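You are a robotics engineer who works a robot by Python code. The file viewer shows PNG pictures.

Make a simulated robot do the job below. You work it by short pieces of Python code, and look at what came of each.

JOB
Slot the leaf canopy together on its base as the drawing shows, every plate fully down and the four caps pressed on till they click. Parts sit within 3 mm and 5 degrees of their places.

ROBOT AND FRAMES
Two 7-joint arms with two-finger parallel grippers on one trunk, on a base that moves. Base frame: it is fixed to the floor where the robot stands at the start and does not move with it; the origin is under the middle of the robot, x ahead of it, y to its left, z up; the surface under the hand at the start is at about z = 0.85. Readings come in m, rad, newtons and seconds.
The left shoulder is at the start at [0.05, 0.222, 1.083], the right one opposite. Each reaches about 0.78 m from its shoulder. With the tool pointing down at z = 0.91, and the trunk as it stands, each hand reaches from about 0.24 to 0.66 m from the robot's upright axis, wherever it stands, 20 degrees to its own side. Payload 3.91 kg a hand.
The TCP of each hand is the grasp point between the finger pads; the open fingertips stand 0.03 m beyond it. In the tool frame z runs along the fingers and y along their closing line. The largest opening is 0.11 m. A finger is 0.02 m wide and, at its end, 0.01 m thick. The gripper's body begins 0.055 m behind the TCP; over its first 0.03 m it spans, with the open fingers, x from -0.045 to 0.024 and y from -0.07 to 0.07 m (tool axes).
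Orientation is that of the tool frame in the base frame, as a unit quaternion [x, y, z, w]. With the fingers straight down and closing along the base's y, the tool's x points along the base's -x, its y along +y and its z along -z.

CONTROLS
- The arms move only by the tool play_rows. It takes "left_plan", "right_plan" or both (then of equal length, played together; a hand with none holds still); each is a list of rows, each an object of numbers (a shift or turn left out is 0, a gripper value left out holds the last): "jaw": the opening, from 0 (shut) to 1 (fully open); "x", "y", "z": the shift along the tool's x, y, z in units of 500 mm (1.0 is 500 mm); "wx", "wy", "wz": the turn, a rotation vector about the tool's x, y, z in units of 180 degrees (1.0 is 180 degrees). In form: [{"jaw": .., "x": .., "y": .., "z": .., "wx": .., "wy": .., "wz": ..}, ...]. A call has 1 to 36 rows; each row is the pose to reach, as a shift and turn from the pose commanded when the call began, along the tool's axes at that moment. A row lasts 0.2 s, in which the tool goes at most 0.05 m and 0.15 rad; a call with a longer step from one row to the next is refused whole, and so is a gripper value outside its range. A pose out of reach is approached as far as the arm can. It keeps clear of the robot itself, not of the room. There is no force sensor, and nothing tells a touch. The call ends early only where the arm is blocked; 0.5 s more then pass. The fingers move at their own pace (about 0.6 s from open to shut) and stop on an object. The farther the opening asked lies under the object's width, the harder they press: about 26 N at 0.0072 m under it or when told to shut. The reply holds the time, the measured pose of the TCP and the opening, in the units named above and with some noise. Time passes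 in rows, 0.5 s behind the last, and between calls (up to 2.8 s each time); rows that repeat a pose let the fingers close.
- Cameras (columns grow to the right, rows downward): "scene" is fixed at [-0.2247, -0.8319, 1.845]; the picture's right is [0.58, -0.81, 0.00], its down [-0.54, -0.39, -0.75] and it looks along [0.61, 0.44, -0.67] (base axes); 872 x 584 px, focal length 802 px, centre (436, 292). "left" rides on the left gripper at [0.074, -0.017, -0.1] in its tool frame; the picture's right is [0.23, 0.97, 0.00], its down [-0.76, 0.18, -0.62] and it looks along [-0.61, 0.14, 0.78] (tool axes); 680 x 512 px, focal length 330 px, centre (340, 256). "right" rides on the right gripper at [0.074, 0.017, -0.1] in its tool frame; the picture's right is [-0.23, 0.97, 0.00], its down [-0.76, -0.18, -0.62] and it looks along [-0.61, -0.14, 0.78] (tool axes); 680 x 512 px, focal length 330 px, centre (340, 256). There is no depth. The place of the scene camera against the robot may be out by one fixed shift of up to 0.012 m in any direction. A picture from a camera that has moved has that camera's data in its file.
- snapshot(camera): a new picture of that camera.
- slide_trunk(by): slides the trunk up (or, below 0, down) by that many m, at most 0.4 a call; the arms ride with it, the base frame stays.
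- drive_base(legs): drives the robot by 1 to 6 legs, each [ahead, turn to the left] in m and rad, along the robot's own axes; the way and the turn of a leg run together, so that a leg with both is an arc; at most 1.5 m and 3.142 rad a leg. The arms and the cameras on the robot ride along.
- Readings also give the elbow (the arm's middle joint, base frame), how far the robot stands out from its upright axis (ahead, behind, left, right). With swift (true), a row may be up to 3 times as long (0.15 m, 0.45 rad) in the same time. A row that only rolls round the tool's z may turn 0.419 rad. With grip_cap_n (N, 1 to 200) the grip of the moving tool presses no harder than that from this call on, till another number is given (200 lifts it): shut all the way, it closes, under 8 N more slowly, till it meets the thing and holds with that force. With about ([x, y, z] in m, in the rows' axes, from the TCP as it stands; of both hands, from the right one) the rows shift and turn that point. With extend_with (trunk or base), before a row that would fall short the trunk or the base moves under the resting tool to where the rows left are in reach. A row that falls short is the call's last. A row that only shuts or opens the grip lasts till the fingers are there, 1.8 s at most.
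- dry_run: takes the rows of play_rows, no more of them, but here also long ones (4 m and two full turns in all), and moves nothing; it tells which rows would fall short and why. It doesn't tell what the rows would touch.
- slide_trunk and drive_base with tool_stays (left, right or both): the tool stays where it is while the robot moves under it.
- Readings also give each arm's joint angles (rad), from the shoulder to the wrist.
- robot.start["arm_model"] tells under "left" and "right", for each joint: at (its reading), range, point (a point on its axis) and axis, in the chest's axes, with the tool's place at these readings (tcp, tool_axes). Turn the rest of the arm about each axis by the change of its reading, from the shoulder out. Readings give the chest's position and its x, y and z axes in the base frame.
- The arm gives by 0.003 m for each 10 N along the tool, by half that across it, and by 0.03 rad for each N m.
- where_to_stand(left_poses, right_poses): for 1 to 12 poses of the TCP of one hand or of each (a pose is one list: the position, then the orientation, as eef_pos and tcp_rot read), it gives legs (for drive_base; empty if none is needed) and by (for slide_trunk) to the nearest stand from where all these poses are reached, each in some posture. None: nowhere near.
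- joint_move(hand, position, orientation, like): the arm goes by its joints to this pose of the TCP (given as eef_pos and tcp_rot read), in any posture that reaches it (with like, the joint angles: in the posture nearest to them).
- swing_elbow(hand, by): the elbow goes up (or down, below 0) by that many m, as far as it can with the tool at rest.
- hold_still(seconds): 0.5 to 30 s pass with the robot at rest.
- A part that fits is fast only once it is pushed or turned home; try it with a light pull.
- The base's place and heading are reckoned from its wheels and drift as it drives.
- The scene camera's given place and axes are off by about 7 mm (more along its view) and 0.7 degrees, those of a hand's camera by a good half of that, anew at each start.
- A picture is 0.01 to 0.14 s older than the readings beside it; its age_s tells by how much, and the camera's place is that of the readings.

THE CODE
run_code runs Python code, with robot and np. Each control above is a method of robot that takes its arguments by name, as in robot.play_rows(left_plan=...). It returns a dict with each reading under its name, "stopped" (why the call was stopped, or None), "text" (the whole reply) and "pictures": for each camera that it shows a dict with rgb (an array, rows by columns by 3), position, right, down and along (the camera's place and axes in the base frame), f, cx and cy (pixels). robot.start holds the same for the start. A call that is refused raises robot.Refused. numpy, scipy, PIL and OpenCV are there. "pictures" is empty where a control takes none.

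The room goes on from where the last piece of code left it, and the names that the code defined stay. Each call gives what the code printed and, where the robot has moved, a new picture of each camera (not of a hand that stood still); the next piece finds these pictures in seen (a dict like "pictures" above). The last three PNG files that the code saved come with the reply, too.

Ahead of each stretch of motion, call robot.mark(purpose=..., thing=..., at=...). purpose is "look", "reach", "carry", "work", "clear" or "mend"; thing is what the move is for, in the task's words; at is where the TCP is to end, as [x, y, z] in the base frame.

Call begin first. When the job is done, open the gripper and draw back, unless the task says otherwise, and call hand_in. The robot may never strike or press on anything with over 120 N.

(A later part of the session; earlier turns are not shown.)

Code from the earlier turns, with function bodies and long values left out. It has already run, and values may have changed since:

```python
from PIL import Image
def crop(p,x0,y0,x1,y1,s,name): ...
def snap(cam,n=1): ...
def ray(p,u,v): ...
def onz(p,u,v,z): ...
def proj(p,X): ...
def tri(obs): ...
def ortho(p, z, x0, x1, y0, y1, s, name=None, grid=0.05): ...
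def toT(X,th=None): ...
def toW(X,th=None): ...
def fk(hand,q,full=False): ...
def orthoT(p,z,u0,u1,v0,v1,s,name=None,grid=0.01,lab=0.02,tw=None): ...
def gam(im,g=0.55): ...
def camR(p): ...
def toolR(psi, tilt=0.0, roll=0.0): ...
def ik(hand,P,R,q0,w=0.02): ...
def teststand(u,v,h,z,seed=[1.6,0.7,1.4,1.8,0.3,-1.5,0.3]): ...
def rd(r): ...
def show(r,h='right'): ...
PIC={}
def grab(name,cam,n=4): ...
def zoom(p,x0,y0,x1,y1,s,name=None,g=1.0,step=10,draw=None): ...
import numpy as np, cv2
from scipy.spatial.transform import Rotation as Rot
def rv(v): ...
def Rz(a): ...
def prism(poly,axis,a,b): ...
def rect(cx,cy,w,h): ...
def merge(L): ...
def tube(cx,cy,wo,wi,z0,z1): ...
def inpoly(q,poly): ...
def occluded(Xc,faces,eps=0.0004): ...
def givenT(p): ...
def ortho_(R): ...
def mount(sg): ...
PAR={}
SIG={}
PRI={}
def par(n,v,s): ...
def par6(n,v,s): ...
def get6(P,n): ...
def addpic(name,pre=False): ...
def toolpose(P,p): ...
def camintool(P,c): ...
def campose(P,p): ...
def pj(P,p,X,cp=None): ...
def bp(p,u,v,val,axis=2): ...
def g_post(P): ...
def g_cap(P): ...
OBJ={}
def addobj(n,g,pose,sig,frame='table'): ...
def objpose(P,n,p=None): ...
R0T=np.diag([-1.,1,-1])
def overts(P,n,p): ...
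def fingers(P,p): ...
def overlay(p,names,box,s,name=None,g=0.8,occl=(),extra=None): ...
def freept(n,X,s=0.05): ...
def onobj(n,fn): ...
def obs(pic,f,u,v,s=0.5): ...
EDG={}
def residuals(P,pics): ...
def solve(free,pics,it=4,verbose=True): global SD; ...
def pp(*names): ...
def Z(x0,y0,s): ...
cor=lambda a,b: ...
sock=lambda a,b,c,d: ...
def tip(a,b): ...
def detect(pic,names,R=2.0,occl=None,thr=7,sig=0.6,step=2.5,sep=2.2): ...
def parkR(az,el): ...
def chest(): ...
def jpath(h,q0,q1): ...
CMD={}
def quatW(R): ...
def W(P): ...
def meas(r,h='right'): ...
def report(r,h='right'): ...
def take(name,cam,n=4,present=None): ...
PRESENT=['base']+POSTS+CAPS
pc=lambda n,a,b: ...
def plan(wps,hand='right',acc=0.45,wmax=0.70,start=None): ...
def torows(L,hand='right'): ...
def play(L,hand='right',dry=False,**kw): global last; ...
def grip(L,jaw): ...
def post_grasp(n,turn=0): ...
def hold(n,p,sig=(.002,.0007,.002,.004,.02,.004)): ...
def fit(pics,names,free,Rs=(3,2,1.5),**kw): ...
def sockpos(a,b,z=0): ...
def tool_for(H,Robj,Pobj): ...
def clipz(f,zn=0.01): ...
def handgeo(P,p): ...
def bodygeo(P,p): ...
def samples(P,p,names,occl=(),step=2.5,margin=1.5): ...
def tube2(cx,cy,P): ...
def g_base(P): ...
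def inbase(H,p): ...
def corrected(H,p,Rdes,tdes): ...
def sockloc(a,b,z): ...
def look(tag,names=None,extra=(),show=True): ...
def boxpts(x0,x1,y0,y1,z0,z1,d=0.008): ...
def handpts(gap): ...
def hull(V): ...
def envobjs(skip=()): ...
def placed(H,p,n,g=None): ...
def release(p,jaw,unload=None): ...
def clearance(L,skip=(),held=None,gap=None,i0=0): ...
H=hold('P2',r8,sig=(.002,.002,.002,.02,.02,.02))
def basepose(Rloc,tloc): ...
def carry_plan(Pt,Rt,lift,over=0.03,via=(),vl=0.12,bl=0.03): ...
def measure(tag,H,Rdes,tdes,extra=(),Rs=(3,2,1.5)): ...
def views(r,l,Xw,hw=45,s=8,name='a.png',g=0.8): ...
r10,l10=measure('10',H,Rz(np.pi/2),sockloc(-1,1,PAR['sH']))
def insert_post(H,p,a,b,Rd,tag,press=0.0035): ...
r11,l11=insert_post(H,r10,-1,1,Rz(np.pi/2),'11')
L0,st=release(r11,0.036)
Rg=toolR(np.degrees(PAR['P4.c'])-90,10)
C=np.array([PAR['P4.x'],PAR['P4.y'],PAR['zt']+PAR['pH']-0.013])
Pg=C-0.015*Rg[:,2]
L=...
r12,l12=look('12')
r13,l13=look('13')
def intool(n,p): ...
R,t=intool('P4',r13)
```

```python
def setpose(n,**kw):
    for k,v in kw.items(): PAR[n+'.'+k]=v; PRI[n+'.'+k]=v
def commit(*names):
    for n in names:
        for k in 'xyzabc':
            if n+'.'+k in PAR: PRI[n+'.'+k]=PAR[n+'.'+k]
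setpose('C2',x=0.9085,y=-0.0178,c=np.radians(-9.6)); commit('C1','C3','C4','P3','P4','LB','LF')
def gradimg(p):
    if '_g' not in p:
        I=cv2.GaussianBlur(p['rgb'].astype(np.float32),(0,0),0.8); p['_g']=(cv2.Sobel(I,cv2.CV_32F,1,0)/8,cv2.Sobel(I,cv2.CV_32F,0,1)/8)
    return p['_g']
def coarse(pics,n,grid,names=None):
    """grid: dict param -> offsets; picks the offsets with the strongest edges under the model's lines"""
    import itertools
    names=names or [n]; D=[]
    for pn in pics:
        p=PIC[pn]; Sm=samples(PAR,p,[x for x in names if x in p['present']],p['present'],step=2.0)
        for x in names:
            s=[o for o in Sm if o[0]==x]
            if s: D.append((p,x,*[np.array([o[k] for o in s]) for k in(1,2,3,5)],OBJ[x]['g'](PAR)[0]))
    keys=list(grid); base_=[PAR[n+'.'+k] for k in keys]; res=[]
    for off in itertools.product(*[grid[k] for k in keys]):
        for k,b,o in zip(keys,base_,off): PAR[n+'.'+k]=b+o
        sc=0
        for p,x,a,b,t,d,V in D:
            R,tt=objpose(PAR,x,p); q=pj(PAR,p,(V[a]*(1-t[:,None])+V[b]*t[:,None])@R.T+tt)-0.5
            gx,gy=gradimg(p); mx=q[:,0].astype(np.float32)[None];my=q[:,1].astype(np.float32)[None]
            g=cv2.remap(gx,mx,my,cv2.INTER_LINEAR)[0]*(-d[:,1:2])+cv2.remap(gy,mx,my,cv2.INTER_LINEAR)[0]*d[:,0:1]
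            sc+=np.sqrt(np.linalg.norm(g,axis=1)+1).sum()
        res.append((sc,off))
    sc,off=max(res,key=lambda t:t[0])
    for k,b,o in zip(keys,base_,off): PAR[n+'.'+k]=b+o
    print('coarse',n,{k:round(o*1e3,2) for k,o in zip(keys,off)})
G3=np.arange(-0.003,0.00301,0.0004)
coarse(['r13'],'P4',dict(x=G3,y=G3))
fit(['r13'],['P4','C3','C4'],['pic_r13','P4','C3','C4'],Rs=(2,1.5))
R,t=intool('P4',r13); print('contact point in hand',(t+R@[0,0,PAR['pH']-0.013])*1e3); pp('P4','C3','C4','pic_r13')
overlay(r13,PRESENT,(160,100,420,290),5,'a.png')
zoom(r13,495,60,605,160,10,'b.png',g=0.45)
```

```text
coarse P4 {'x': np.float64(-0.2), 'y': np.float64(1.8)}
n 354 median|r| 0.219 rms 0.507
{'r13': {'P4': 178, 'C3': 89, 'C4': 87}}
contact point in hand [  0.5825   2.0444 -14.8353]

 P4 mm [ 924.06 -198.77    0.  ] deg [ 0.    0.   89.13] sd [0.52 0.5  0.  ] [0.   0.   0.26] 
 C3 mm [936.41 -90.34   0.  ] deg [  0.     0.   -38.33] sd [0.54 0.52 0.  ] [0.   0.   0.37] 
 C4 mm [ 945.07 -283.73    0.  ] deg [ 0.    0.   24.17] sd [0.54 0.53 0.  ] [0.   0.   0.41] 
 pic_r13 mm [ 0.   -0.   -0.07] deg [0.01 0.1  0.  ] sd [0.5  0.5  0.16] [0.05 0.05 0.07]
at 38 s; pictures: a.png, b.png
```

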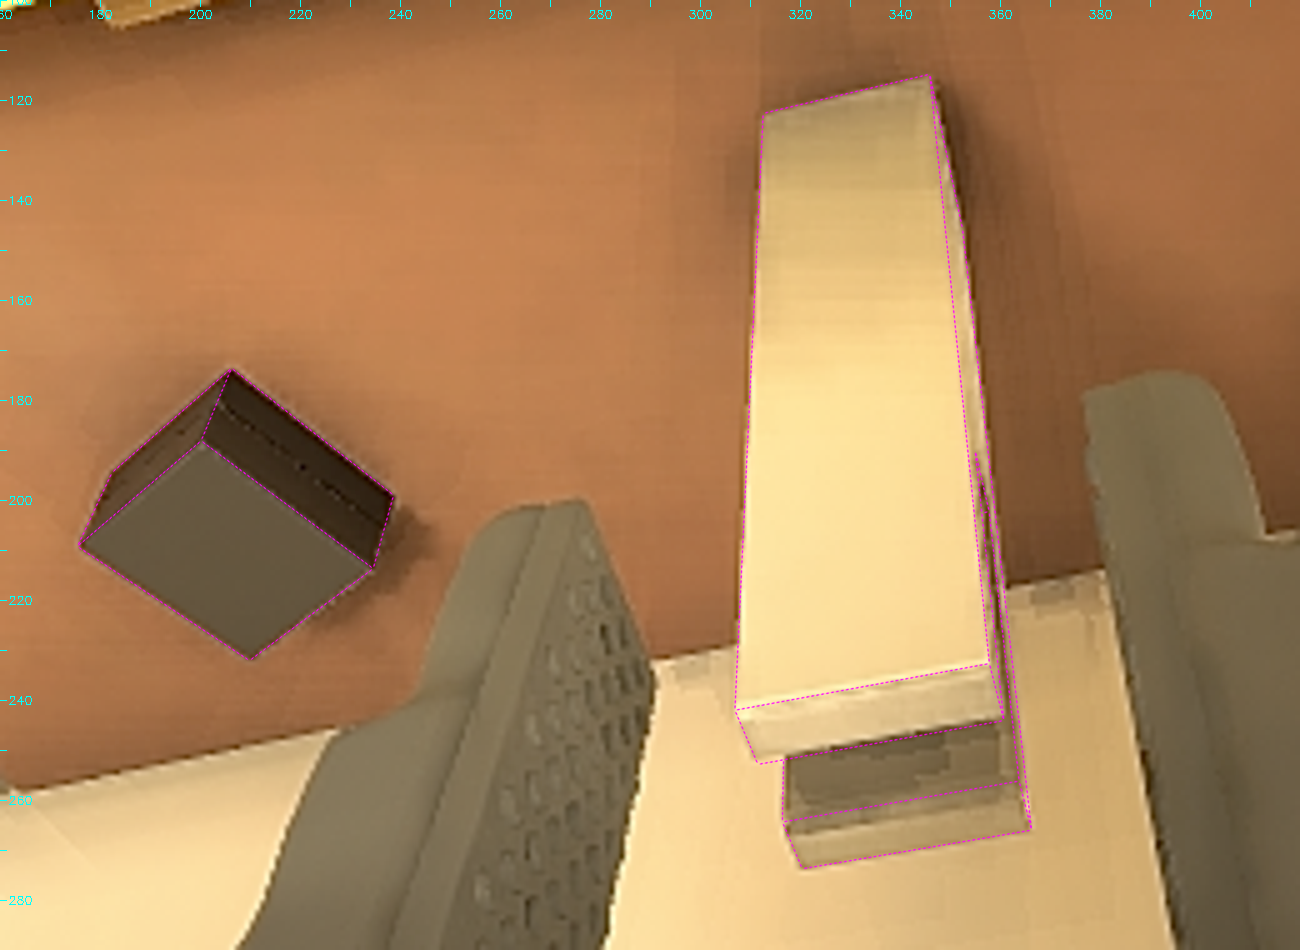

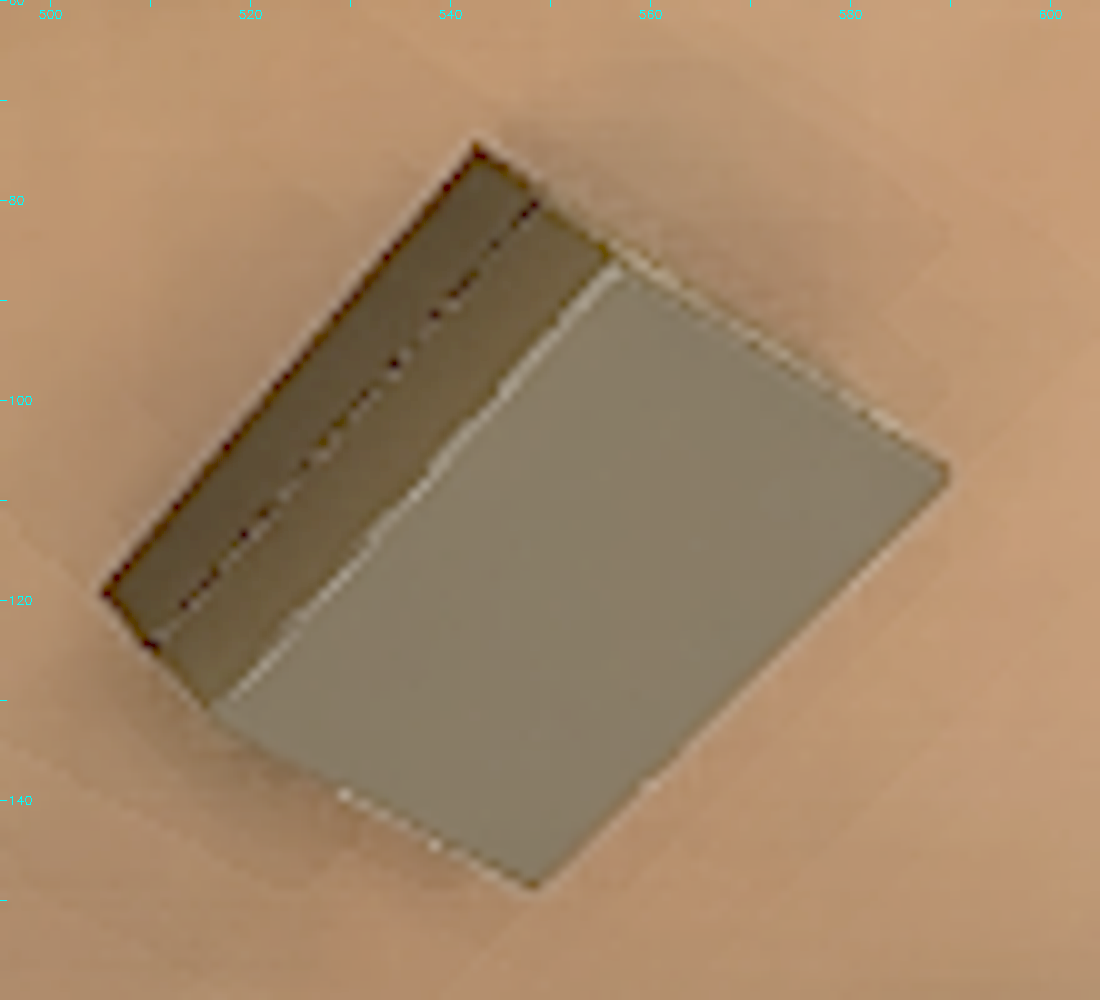

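```python
commit('P4','C3','C4')
R0_,P0=CMD['right']; Pn=P0+R0_@R0T@np.array([0.0004,0.002,0])
robot.mark(purpose='reach',thing='post',at=W(Pn))
play([(Pn,R0_,None),(Pn,R0_,0.0)])
def after_grip(n,tag,sig=(.002,.002,.002,.02,.02,.02)):
    r=take('r'+tag,'right'); PRESENT.remove(n); r['present']=list(PRESENT)
    H=hold(n,r,sig=sig); PRESENT.append(H); r['present']=list(PRESENT)
    fit(['r'+tag],[x for x in PRESENT if x!=H],['pic_r'+tag],Rs=(3,2))
    hold(n,r,sig=sig); coarse(['r'+tag],H,dict(x=G3*0.5,y=G3*0.7))
    fit(['r'+tag],[H],[H],Rs=(2,1.5)); commit(H); pp(H); return H,r
H,r14=after_grip('P4','14')
overlay(r14,PRESENT,(240,100,440,290),5,'a.png')
Rd=Rz(np.pi/2)
Pt,Rt=tool_for(H,*basepose(Rd,sockloc(1,-1,PAR['sH']+0.004)))
print(Pt,np.degrees(Rot.from_matrix(Rt@toolR(0,10).T).as_rotvec()))
L=carry_plan(Pt,Rt,0.075,over=0.04)
clearance(L,held=H,i0=3); play(L,dry=True)
```

```text
2 rows t 38.3 stop None right cmd [ 922.  -198.9  941.2] err mm [-0.1 -1.5 -1.1] rot mrad [-1.1  0.2  2. ] gap 0.0175 q [1.316, 1.086, -1.424, 0.944, 1.473, -1.271, 0.281] elb [ 0.61 -0.25  1.17] chest z 1.2043
r14 cam-derived minus cmd [ 1.2 -1.6 -0.3] rot [-1.   0.5  2.4]
n 181 median|r| 0.136 rms 0.324
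{'r14': {'C3': 94, 'C4': 87}}
coarse hP4 {'x': np.float64(-0.1), 'y': np.float64(-0.42)}
n 334 median|r| 0.215 rms 0.49
{'r14': {'C3': 94, 'C4': 87, 'hP4': 153}}

 hP4 mm [-13.24   0.14 -88.94] deg [ 9.5  -0.24 89.48] sd [0.12 0.08 0.28] [0.12 0.1  0.3 ] 
[0.6509 0.0792 0.9738] [-0.326   0.5033  0.8538]
clear: part-base 4@18, part-ribs 20@11, part-plates 25@10
18 rows; dry: every row is in reach
at 38 s; pictures: scene, right, a.png
```

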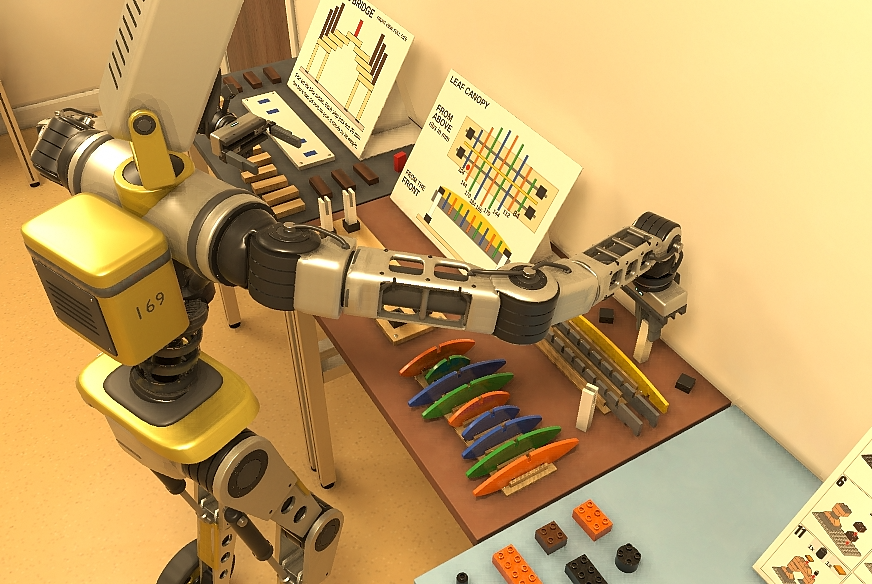

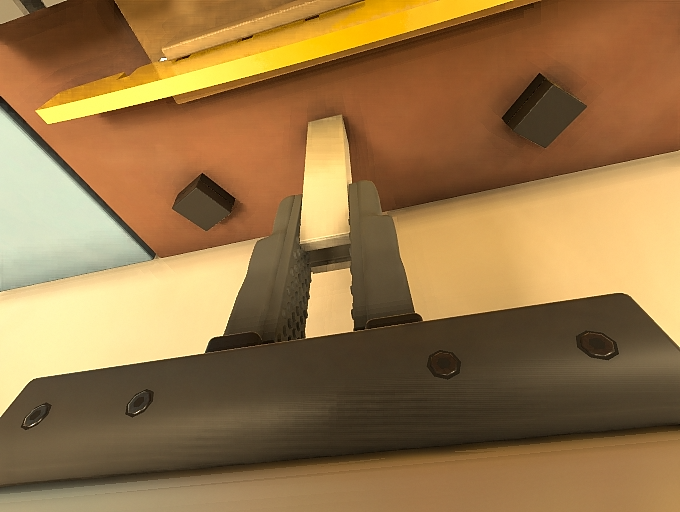

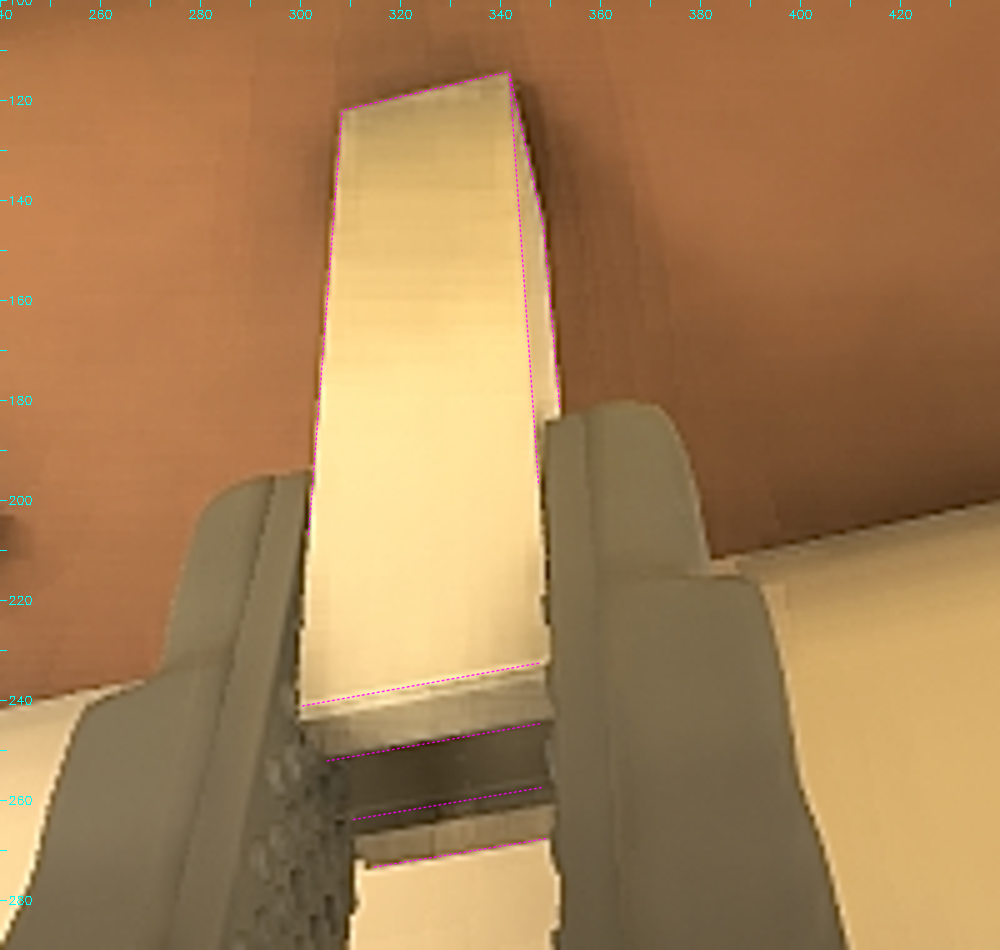

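```python
robot.mark(purpose='carry',thing='post',at=W(Pt))
play(L)
def measure(tag,H,Rdes,tdes,extra=(),Rs=(2.5,1.8,1.5),useleft=True):
    r,l=look(tag); pics=['r'+tag,'l'+tag]
    stat=[n for n in PRESENT if n!=H]
    g=np.arange(-0.0024,0.00241,0.0004)
    coarse(['r'+tag],'pic_r'+tag,dict(x=g,y=g),names=[n for n in stat if n=='base' or OBJ[n]['frame']=='base'])
    fit(pics,stat,['pic_r'+tag,'pic_l'+tag],Rs=(2.5,1.8)) 
    fit(pics if useleft else pics[:1],PRESENT,['pic_r'+tag,H]+(['pic_l'+tag] if useleft else [])+list(extra),Rs=Rs)
    R,t=inbase(H,r); print('OFFSET mm',((t-tdes)*1e3).round(2),'deg',np.degrees(Rot.from_matrix(R@Rdes.T).as_rotvec()).round(2),'true-cmd',((toolpose(PAR,r)[1]-r['cmd'][1])*1e3).round(2)); pp(H,'pic_r'+tag,*extra)
    return r,l
_addpic=addpic
def addpic(name,pre=False):
    _addpic(name,pre)
    if PIC[name]['cam']!='scene':
        for k in 'xyz': SIG['pic_'+name+'.'+k]=0.0008
r15,l15=measure('15',H,Rd,sockloc(1,-1,PAR['sH']))
views(r15,l15,sockpos(1,-1,0.02))
```

```text
18 rows t 42.4 stop None right cmd [650.9  79.2 973.8] err mm [ 0.3 -0.4  1. ] rot mrad [-1.2 -1.3  1.1] gap 0.0175 q [1.412, 0.913, -1.534, 2.199, 1.276, -1.581, 1.679] elb [ 0.64 -0.21  1.17] chest z 1.1996
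r15 cam-derived minus cmd [0.8 0.4 1.8] rot [-1.6  0.1  2.7]
l15 cam-derived minus cmd [ 0.2 -1.   0.4] rot [-0.5  2.1 -0.1]
coarse pic_r15 {'x': np.float64(0.8), 'y': np.float64(-1.2)}
n 839 median|r| 0.173 rms 0.366
{'r15': {'base': 336, 'P3': 11, 'C1': 25}, 'l15': {'base': 247, 'C1': 13, 'C4': 7, 'LB': 115, 'LF': 85}}
n 1009 median|r| 0.199 rms 0.411
{'r15': {'base': 336, 'P3': 11, 'C1': 26, 'hP4': 135}, 'l15': {'base': 247, 'C1': 13, 'C4': 7, 'LB': 115, 'LF': 85, 'hP4': 34}}
OFFSET mm [ 0.57 -1.28  6.24] deg [-0.07  0.15  0.49] true-cmd [ 0.53 -1.13  2.5 ]

 hP4 mm [-13.26   0.05 -89.2 ] deg [ 9.65 -0.27 89.88] sd [0.11 0.09 0.25] [0.12 0.11 0.31] 
 pic_r15 mm [-0.02 -1.14  1.08] deg [ 0.05 -0.02 -0.06] sd [0.1  0.08 0.19] [0.03 0.06 0.02]
at 42 s; pictures: scene, right, a.png
```

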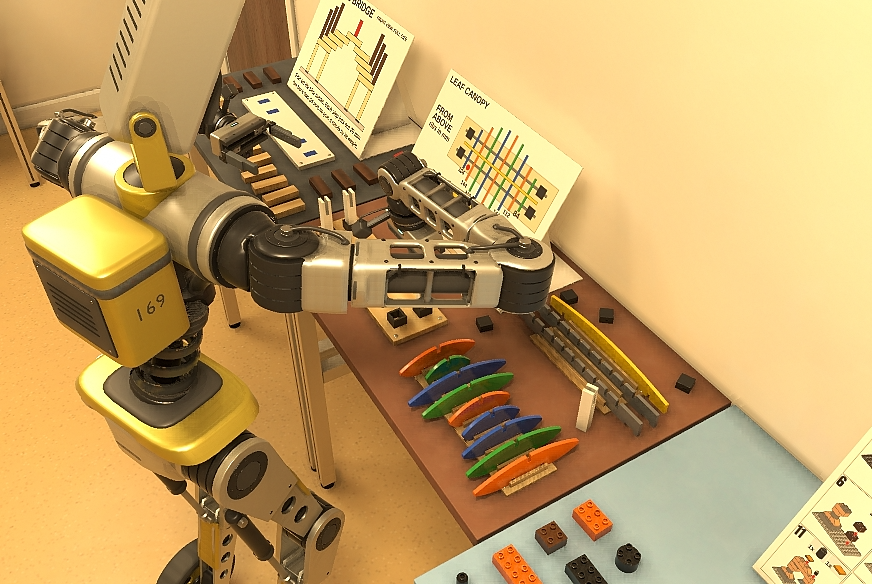

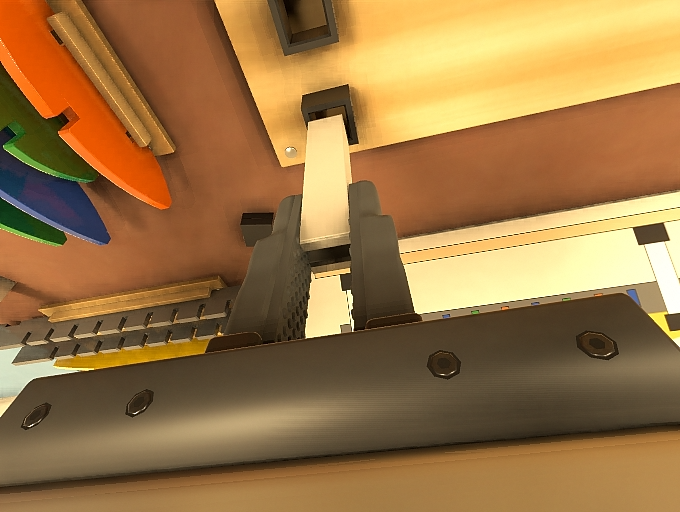

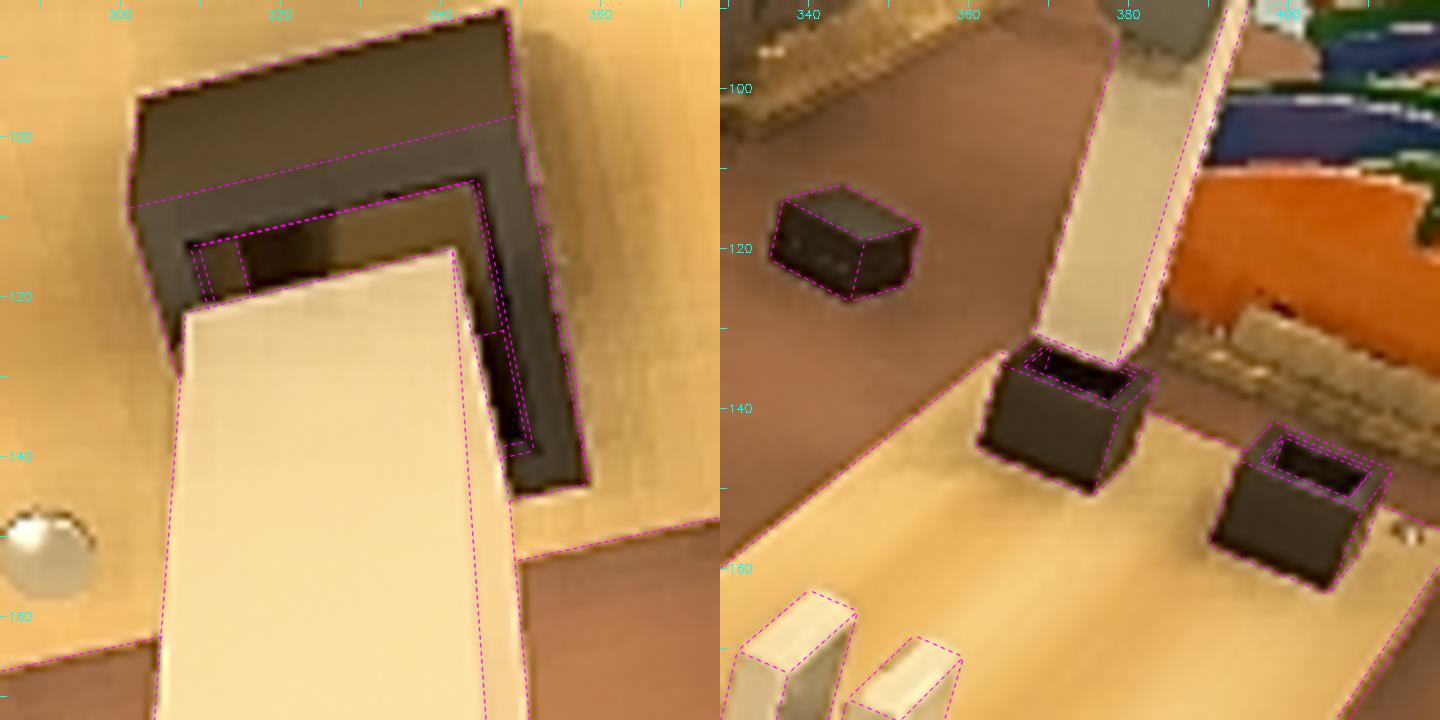

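```python
def mouth_and_insert(H,p,a,b,Rd,t1,t2):
    Pn,Rn=corrected(H,p,Rd,sockloc(a,b,PAR['sH']+0.0013))
    robot.mark(purpose='carry',thing='post',at=W(Pn-[0,0,0.018]))
    play(plan([dict(P=Pn,R=Rn,v=0.015)]))
    r,l=measure(t1,H,Rd,sockloc(a,b,PAR['sH']))
    views(r,l,sockpos(a,b,0.02),name='b.png')
    off=inbase(H,r)[1]-sockloc(a,b,PAR['sH'])
    if np.abs(off[:2]).max()<0.001: return insert_post(H,r,a,b,Rd,t2)
    print('NOT INSERTED'); return r,l
r17,l17=mouth_and_insert(H,r15,1,-1,Rd,'16','17')
```

```text
2 rows t 43.2 stop None right cmd [650.1  80.3 968.8] err mm [ 0.3 -1.1  1.7] rot mrad [-2.2  3.3  1.7] gap 0.0175 q [1.4, 0.906, -1.541, 2.197, 1.258, -1.574, 1.693] elb [ 0.64 -0.21  1.17] chest z 1.1996
r16 cam-derived minus cmd [ 1.5 -1.5  2.5] rot [-3.1  0.5  1.1]
l16 cam-derived minus cmd [ 0.3 -1.1  0.4] rot [-0.5  2.  -0.3]
coarse pic_r16 {'x': np.float64(-1.2), 'y': np.float64(0.4)}
n 826 median|r| 0.173 rms 0.336
{'r16': {'base': 319, 'P3': 13, 'C1': 25}, 'l16': {'base': 248, 'P3': 1, 'C1': 12, 'C4': 6, 'LB': 115, 'LF': 87}}
n 977 median|r| 0.192 rms 0.403
{'r16': {'base': 320, 'P3': 13, 'C1': 25, 'hP4': 116}, 'l16': {'base': 249, 'P3': 1, 'C1': 12, 'C4': 5, 'LB': 115, 'LF': 87, 'hP4': 34}}
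OFFSET mm [-0.06 -0.42  0.63] deg [-0.24 -0.24  0.09] true-cmd [ 0.27 -1.29  1.54]

 hP4 mm [-12.96  -0.1  -88.96] deg [ 9.36 -0.11 89.96] sd [0.28 0.12 0.25] [0.22 0.13 0.33] 
 pic_r16 mm [-0.64 -0.01 -0.53] deg [0.06 0.   0.04] sd [0.1  0.08 0.19] [0.03 0.06 0.02] 
5 rows t 44.5 stop None right cmd [650.5  80.3 947.7] err mm [-0.1  0.2  4.6] rot mrad [-5.6 -4.9  3.3] gap 0.0175 q [1.358, 0.901, -1.562, 2.182, 1.206, -1.543, 1.695] elb [ 0.64 -0.21  1.16] chest z 1.1993
r17 cam-derived minus cmd [0.6 0.  4.4] rot [-5.6 -3.6  3.3]
l17 cam-derived minus cmd [-0.2 -1.1  0.7] rot [-0.1  1.2 -0.2]
coarse pic_r17 {'x': np.float64(0.4), 'y': np.float64(-0.8)}
n 873 median|r| 0.171 rms 0.342
{'r17': {'base': 382, 'C1': 17}, 'l17': {'base': 252, 'P3': 3, 'C1': 12, 'C4': 5, 'LB': 115, 'LF': 87}}
n 991 median|r| 0.186 rms 0.394
{'r17': {'base': 383, 'C1': 17, 'hP4': 90}, 'l17': {'base': 253, 'P3': 3, 'C1': 12, 'C4': 5, 'LB': 115, 'LF': 89, 'hP4': 24}}
OFFSET mm [-0.04  0.23 -0.06] deg [-0.11  0.   -0.03] true-cmd [-0.05 -0.75  5.14]

 hP4 mm [-13.18  -0.16 -89.3 ] deg [ 9.66 -0.13 89.92] sd [0.38 0.19 0.3 ] [0.31 0.2  0.4 ] 
 pic_r17 mm [-0.3  -0.85  0.63] deg [ 0.08 -0.05 -0.07] sd [0.08 0.07 0.15] [0.04 0.05 0.03]
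at 45 s; pictures: scene, right, b.png, a.png
```

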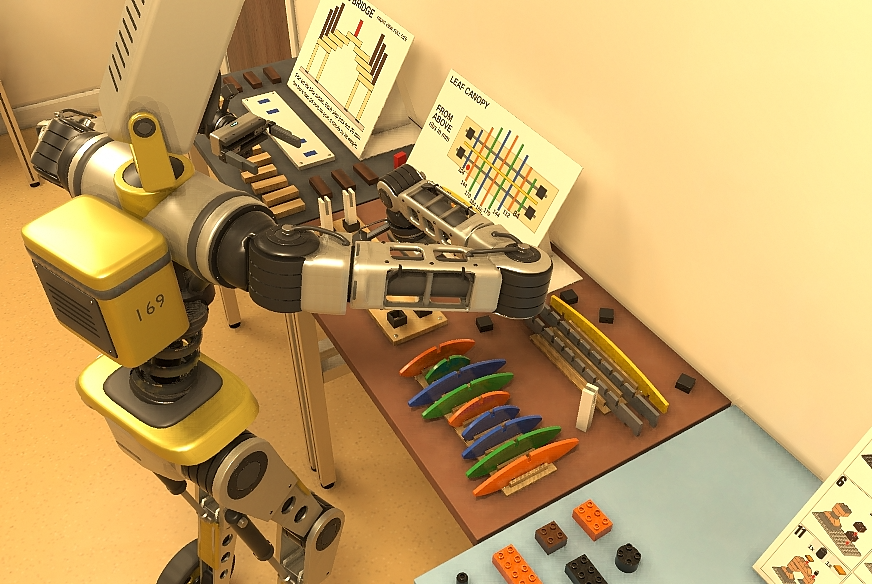

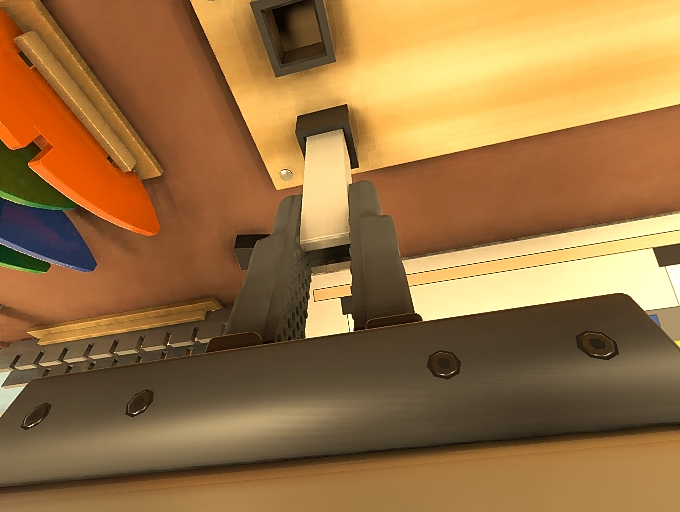

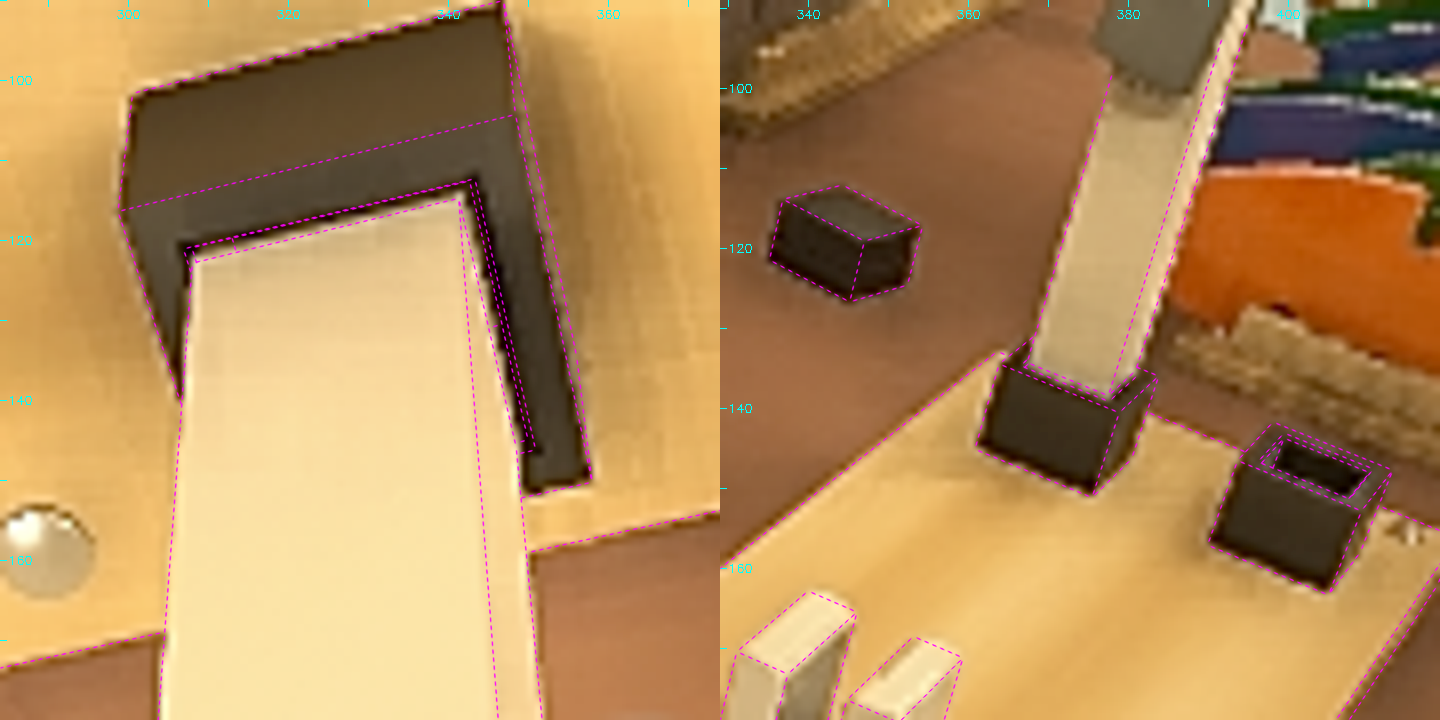

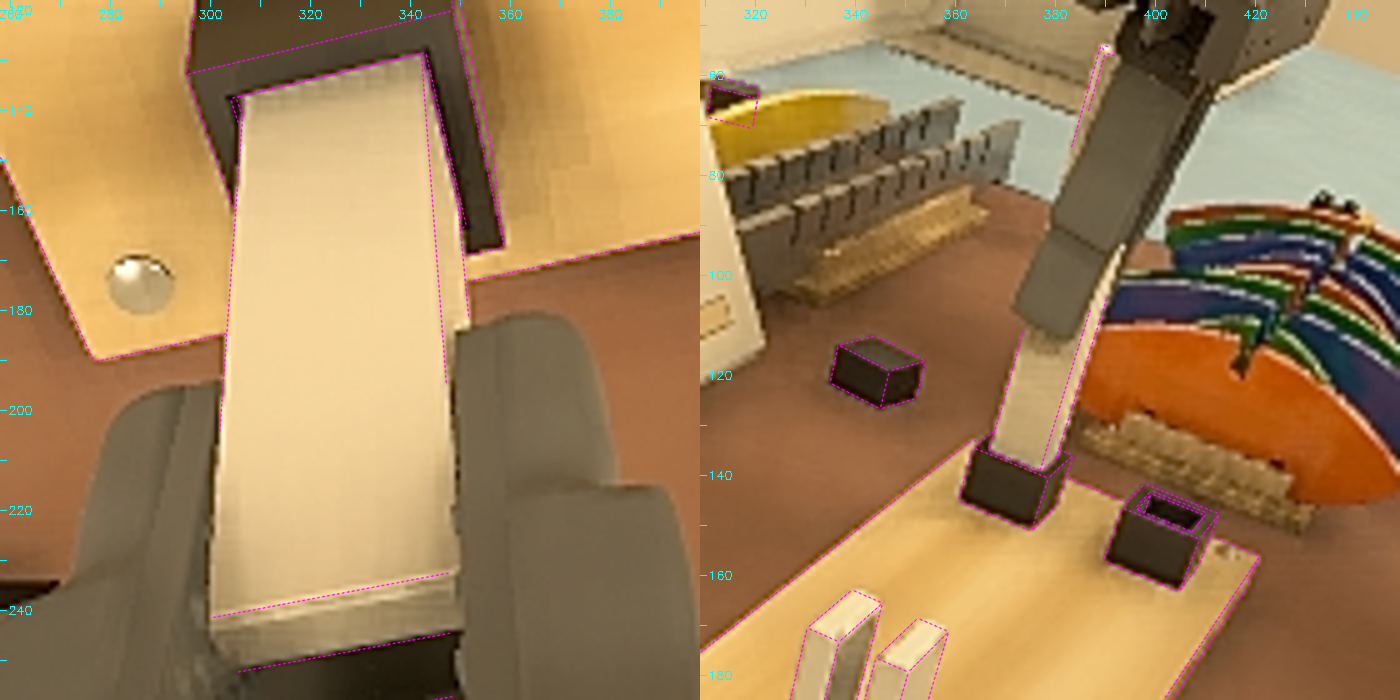

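```python
placed(H,r17,'RB')
L0,st=release(r17,0.04)
robot.mark(purpose='clear',thing='post',at=W(st[1]))
play(L0)
r18,l18=look('18'); fit(['r18','l18'],PRESENT,['pic_r18','pic_l18','RB']); pp('RB'); commit('RB')
Pg,Rg=post_grasp('P3',90)
L=plan([dict(P=st[1]+[0,0,0.06],v=0.15,b=0.025),dict(P=Pg+[0,0,0.07],R=Rg,b=0.035),dict(P=Pg,v=0.09)])
res=clearance(L,i0=1); r=play(L,dry=True)
if 'every row' in r['text'] and min(v[0] for v in res.values())>0.004:
    robot.mark(purpose='reach',thing='post',at=W(Pg))
    play(L)
    r19=take('r19','right')
    coarse(['r19'],'P3',dict(x=G3,y=G3))
    fit(['r19'],['P3'],['pic_r19','P3'],Rs=(2,1.5))
    R,t=intool('P3',r19); print('contact point in hand',(t+R@[0,0,PAR['pH']-0.013])*1e3); pp('P3')
    overlay(r19,PRESENT,(0,0,680,340),2.2,'a.png')
```

```text
2 rows t 45.2 stop None right cmd [650.5  80.3 952.3] err mm [-0.8  0.2  1.4] rot mrad [-2.8  1.8  1.6] gap 0.0398 q [1.36, 0.904, -1.557, 2.183, 1.216, -1.543, 1.691] elb [ 0.63 -0.21  1.16] chest z 1.1999
r18 cam-derived minus cmd [-0.6 -0.4  1.4] rot [-0.6  2.2  3. ]
l18 cam-derived minus cmd [ 0.2 -1.2  0.4] rot [-0.8  2.  -0.4]
n 1028 median|r| 0.189 rms 0.351
{'r18': {'base': 374, 'RB': 152}, 'l18': {'base': 248, 'P3': 2, 'C1': 12, 'C4': 5, 'LB': 115, 'LF': 88, 'RB': 32}}

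 RB mm [  26.8  -144.37   12.91] deg [-1.29  0.27 89.91] sd [0.32 0.14 0.24] [0.22 0.11 0.25] 
clear: fing-RB 10@1, fing-P3 11@14, fing-ribs 12@16, fing-plates 16@16
16 rows; dry: every row is in reach
16 rows t 48.7 stop None right cmd [ 746.5 -269.3  941.4] err mm [-0.1  0.4 -2. ] rot mrad [ 0.   0.  -4.1] gap 0.0398 q [1.223, 1.656, -1.494, 1.641, 1.583, -1.3, -0.019] elb [ 0.48 -0.36  1.21] chest z 1.2025
r19 cam-derived minus cmd [-0.1  0.4 -1.7] rot [ 1.8  1.9 -4.4]
coarse P3 {'x': np.float64(-0.2), 'y': np.float64(1.0)}
n 198 median|r| 0.424 rms 0.661
{'r19': {'P3': 198}}
contact point in hand [  0.2959   0.379  -13.7216]

 P3 mm [ 746.44 -268.49    0.  ] deg [  0.     0.   -65.28] sd [0.81 0.8  0.  ] [0.   0.   0.22]
at 49 s; pictures: scene, right, a.png
```

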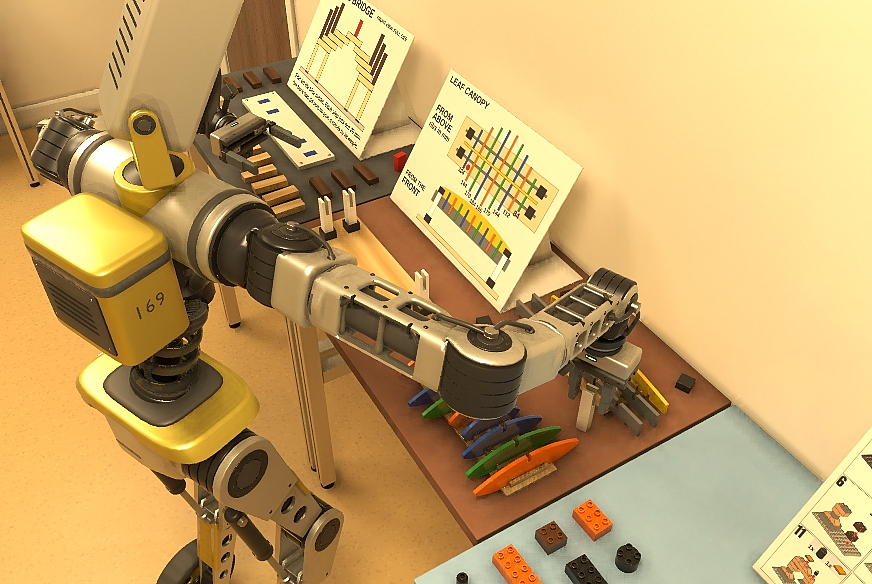

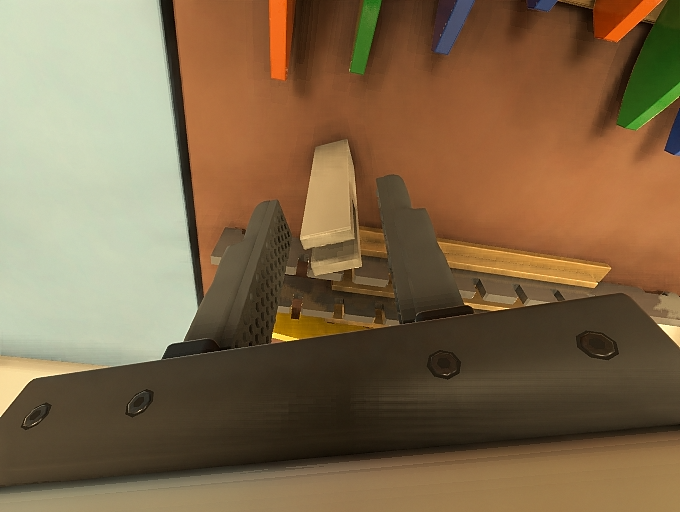

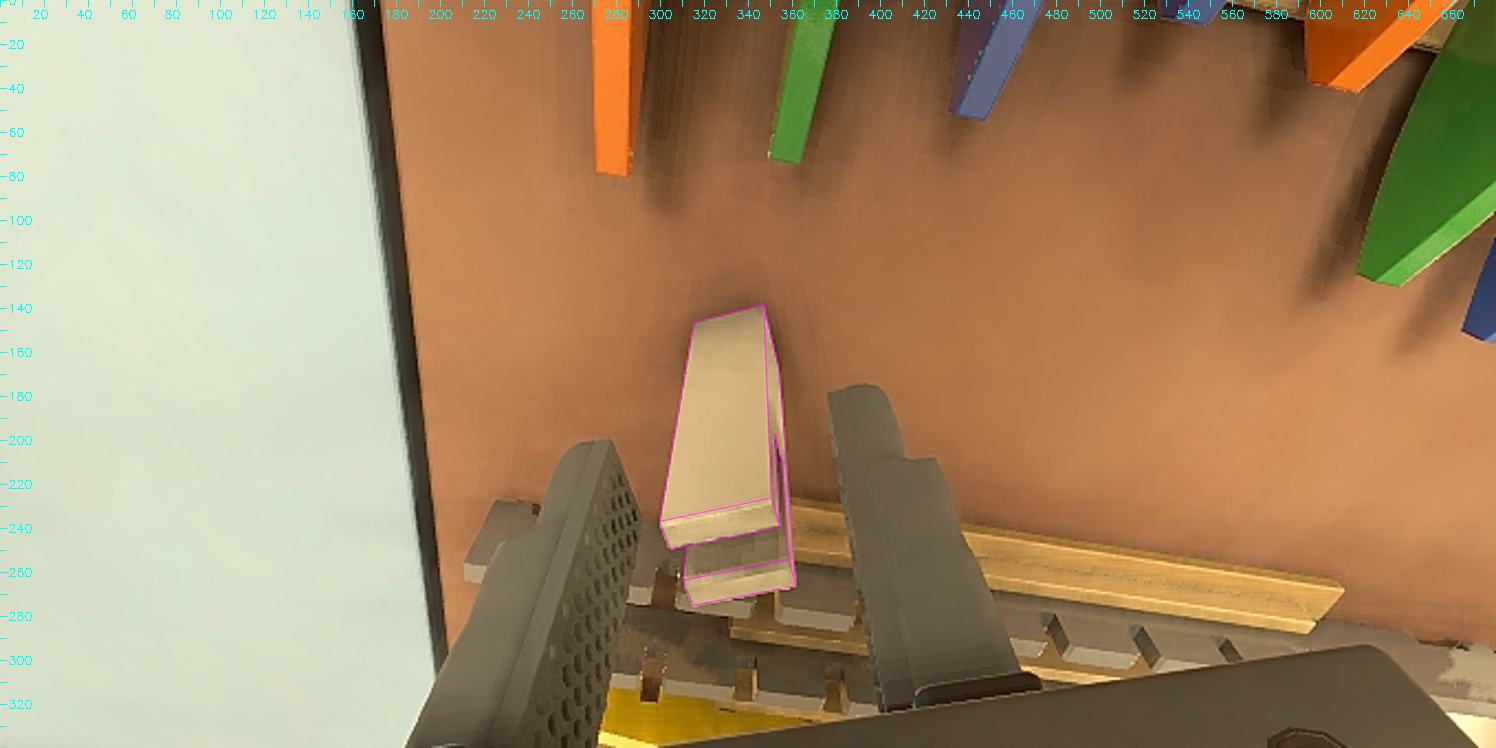

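```python
commit('P3')
R0_,P0=CMD['right']
robot.mark(purpose='reach',thing='post',at=W(P0))
play([(P0,R0_,0.0)])
for n,v,s in[('pCo',0.0008,0.0004),('pCi',0.001,0.0004),('pCh',0.0015,0.0006)]: par(n,v,s)
def g_post2(P):
    w=P['pW']/2;H=P['pH'];s=P['pS']/2;D=P['pD'];o=P['pCo'];i=P['pCi'];h=P['pCh']
    half=[(w,0),(w,H-h),(w-o,H),(s+i,H),(s,H-h),(s,H-D)]
    return prism(half+[(-a,b) for a,b in half[::-1]],0,-w,w)
oldposts=[n for n in OBJ if OBJ[n]['g'] is g_post]
for n in oldposts: OBJ[n]['g']=g_post2
for pic in EDG:
    had=[n for n in oldposts if n in EDG[pic]]
    for n in had: EDG[pic].pop(n)
    PIC[pic]['had']=had
H,r20=after_grip('P3','20')
Pt,Rt=tool_for(H,*basepose(Rz(-np.pi/2),sockloc(-1,-1,PAR['sH']+0.003))); Rd=Rz(-np.pi/2)
print(Pt,np.degrees(Rot.from_matrix(Rt@toolR(0).T).as_rotvec()))
L=carry_plan(Pt,Rt,0.085,over=0.045)
clearance(L,held=H,i0=3); play(L,dry=True)
a=overlay(r20,PRESENT,(285,205,375,295),8); b=zoom(r20,285,205,375,295,8); Image.fromarray(np.hstack([a,b])).save('a.png')
a=overlay(r12,r12['present'],(290,190,380,280),8); b=zoom(r12,290,190,380,280,8); Image.fromarray(np.hstack([a,b])).save('b.png')
```

```text
1 rows t 49.3 stop None right cmd [ 746.5 -269.3  941.4] err mm [-0.   0.3 -2. ] rot mrad [1.8 0.8 3.9] gap 0.0175 q [1.223, 1.656, -1.494, 1.641, 1.583, -1.3, -0.03] elb [ 0.48 -0.36  1.21] chest z 1.2025
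r20 cam-derived minus cmd [ 1.2  0.3 -1.7] rot [ 1.2 -1.2  3.6]
Traceback (most recent call last):
  File "code35", line 9, in after_grip
    fit(['r'+tag],[x for x in PRESENT if x!=H],['pic_r'+tag],Rs=(3,2))
    ~~~^^^^^^^^^^^^^^^^^^^^^^^^^^^^^^^^^^^^^^^^^^^^^^^^^^^^^^^^^^^^^^^
  File "code20", line 10, in fit
    solve(free,pics,it=2,verbose=(R==Rs[-1]))
    ~~~~~^^^^^^^^^^^^^^^^^^^^^^^^^^^^^^^^^^^^
  File "code14", line 183, in solve
    r=residuals(PAR,pics); J=np.zeros((len(r),len(free)))
  File "code14", line 178, in residuals
    return np.concatenate(out)
           ~~~~~~~~~~~~~~^^^^^
ValueError: need at least one array to concatenate
at 49 s; pictures: scene, right
```

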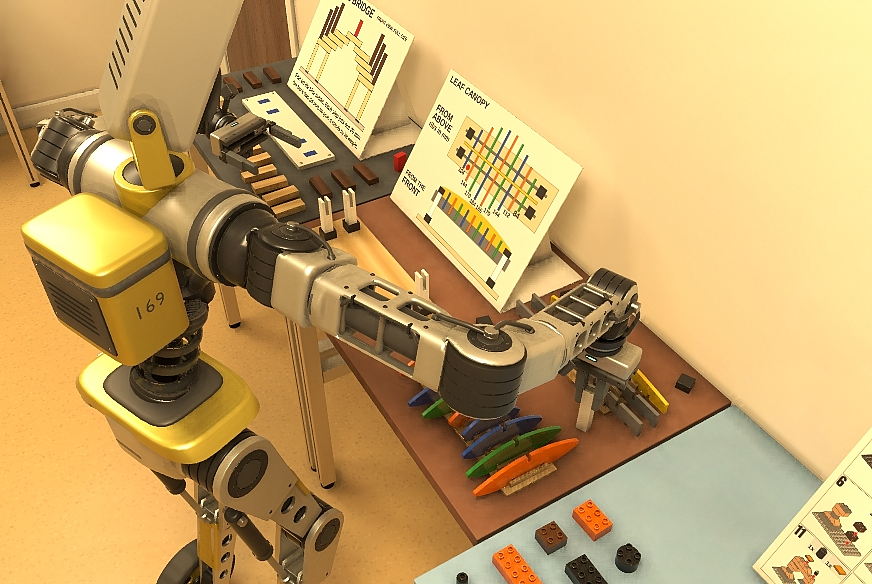

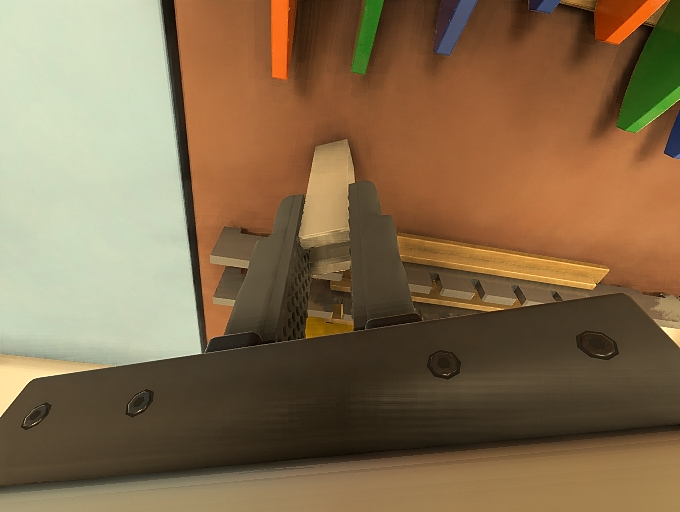

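```python
_res=residuals
def residuals(P,pics):
    try: return _res(P,pics)
    except ValueError: return np.zeros(1)
H='hP3'; r20=PIC['r20']; print(PRESENT)
coarse(['r20'],H,dict(x=G3*0.5,y=G3*0.7)); fit(['r20'],[H],[H],Rs=(2,1.5)); commit(H); pp(H)
Rd=Rz(-np.pi/2)
Pt,Rt=tool_for(H,*basepose(Rd,sockloc(-1,-1,PAR['sH']+0.003)))
print(Pt,np.degrees(Rot.from_matrix(Rt@toolR(0).T).as_rotvec()))
L=carry_plan(Pt,Rt,0.085,over=0.045)
clearance(L,held=H,i0=3); play(L,dry=True)
a=overlay(r20,PRESENT,(285,205,375,295),8); b=zoom(r20,285,205,375,295,8); Image.fromarray(np.hstack([a,b])).save('a.png')
a=overlay(r12,r12['present'],(290,190,380,280),8); b=zoom(r12,290,190,380,280,8); Image.fromarray(np.hstack([a,b])).save('b.png')
```

```text
['base', 'C1', 'C2', 'C3', 'C4', 'LB', 'LF', 'RB', 'hP3']
coarse hP3 {'x': np.float64(0.9), 'y': np.float64(-0.7)}
n 143 median|r| 0.347 rms 0.596
{'r20': {'hP3': 143}}

 hP3 mm [  0.29   0.29 -87.92] deg [  0.32   0.3  -90.08] sd [0.16 0.1  0.34] [0.11 0.18 0.32] 
[0.6004 0.0787 0.9708] [-0.3024  0.3223  0.4442]
clear: part-base 3@18, part-RB 20@12, part-ribs 21@4
18 rows; dry: every row is in reach
at 49 s; pictures: scene, a.png, b.png
```

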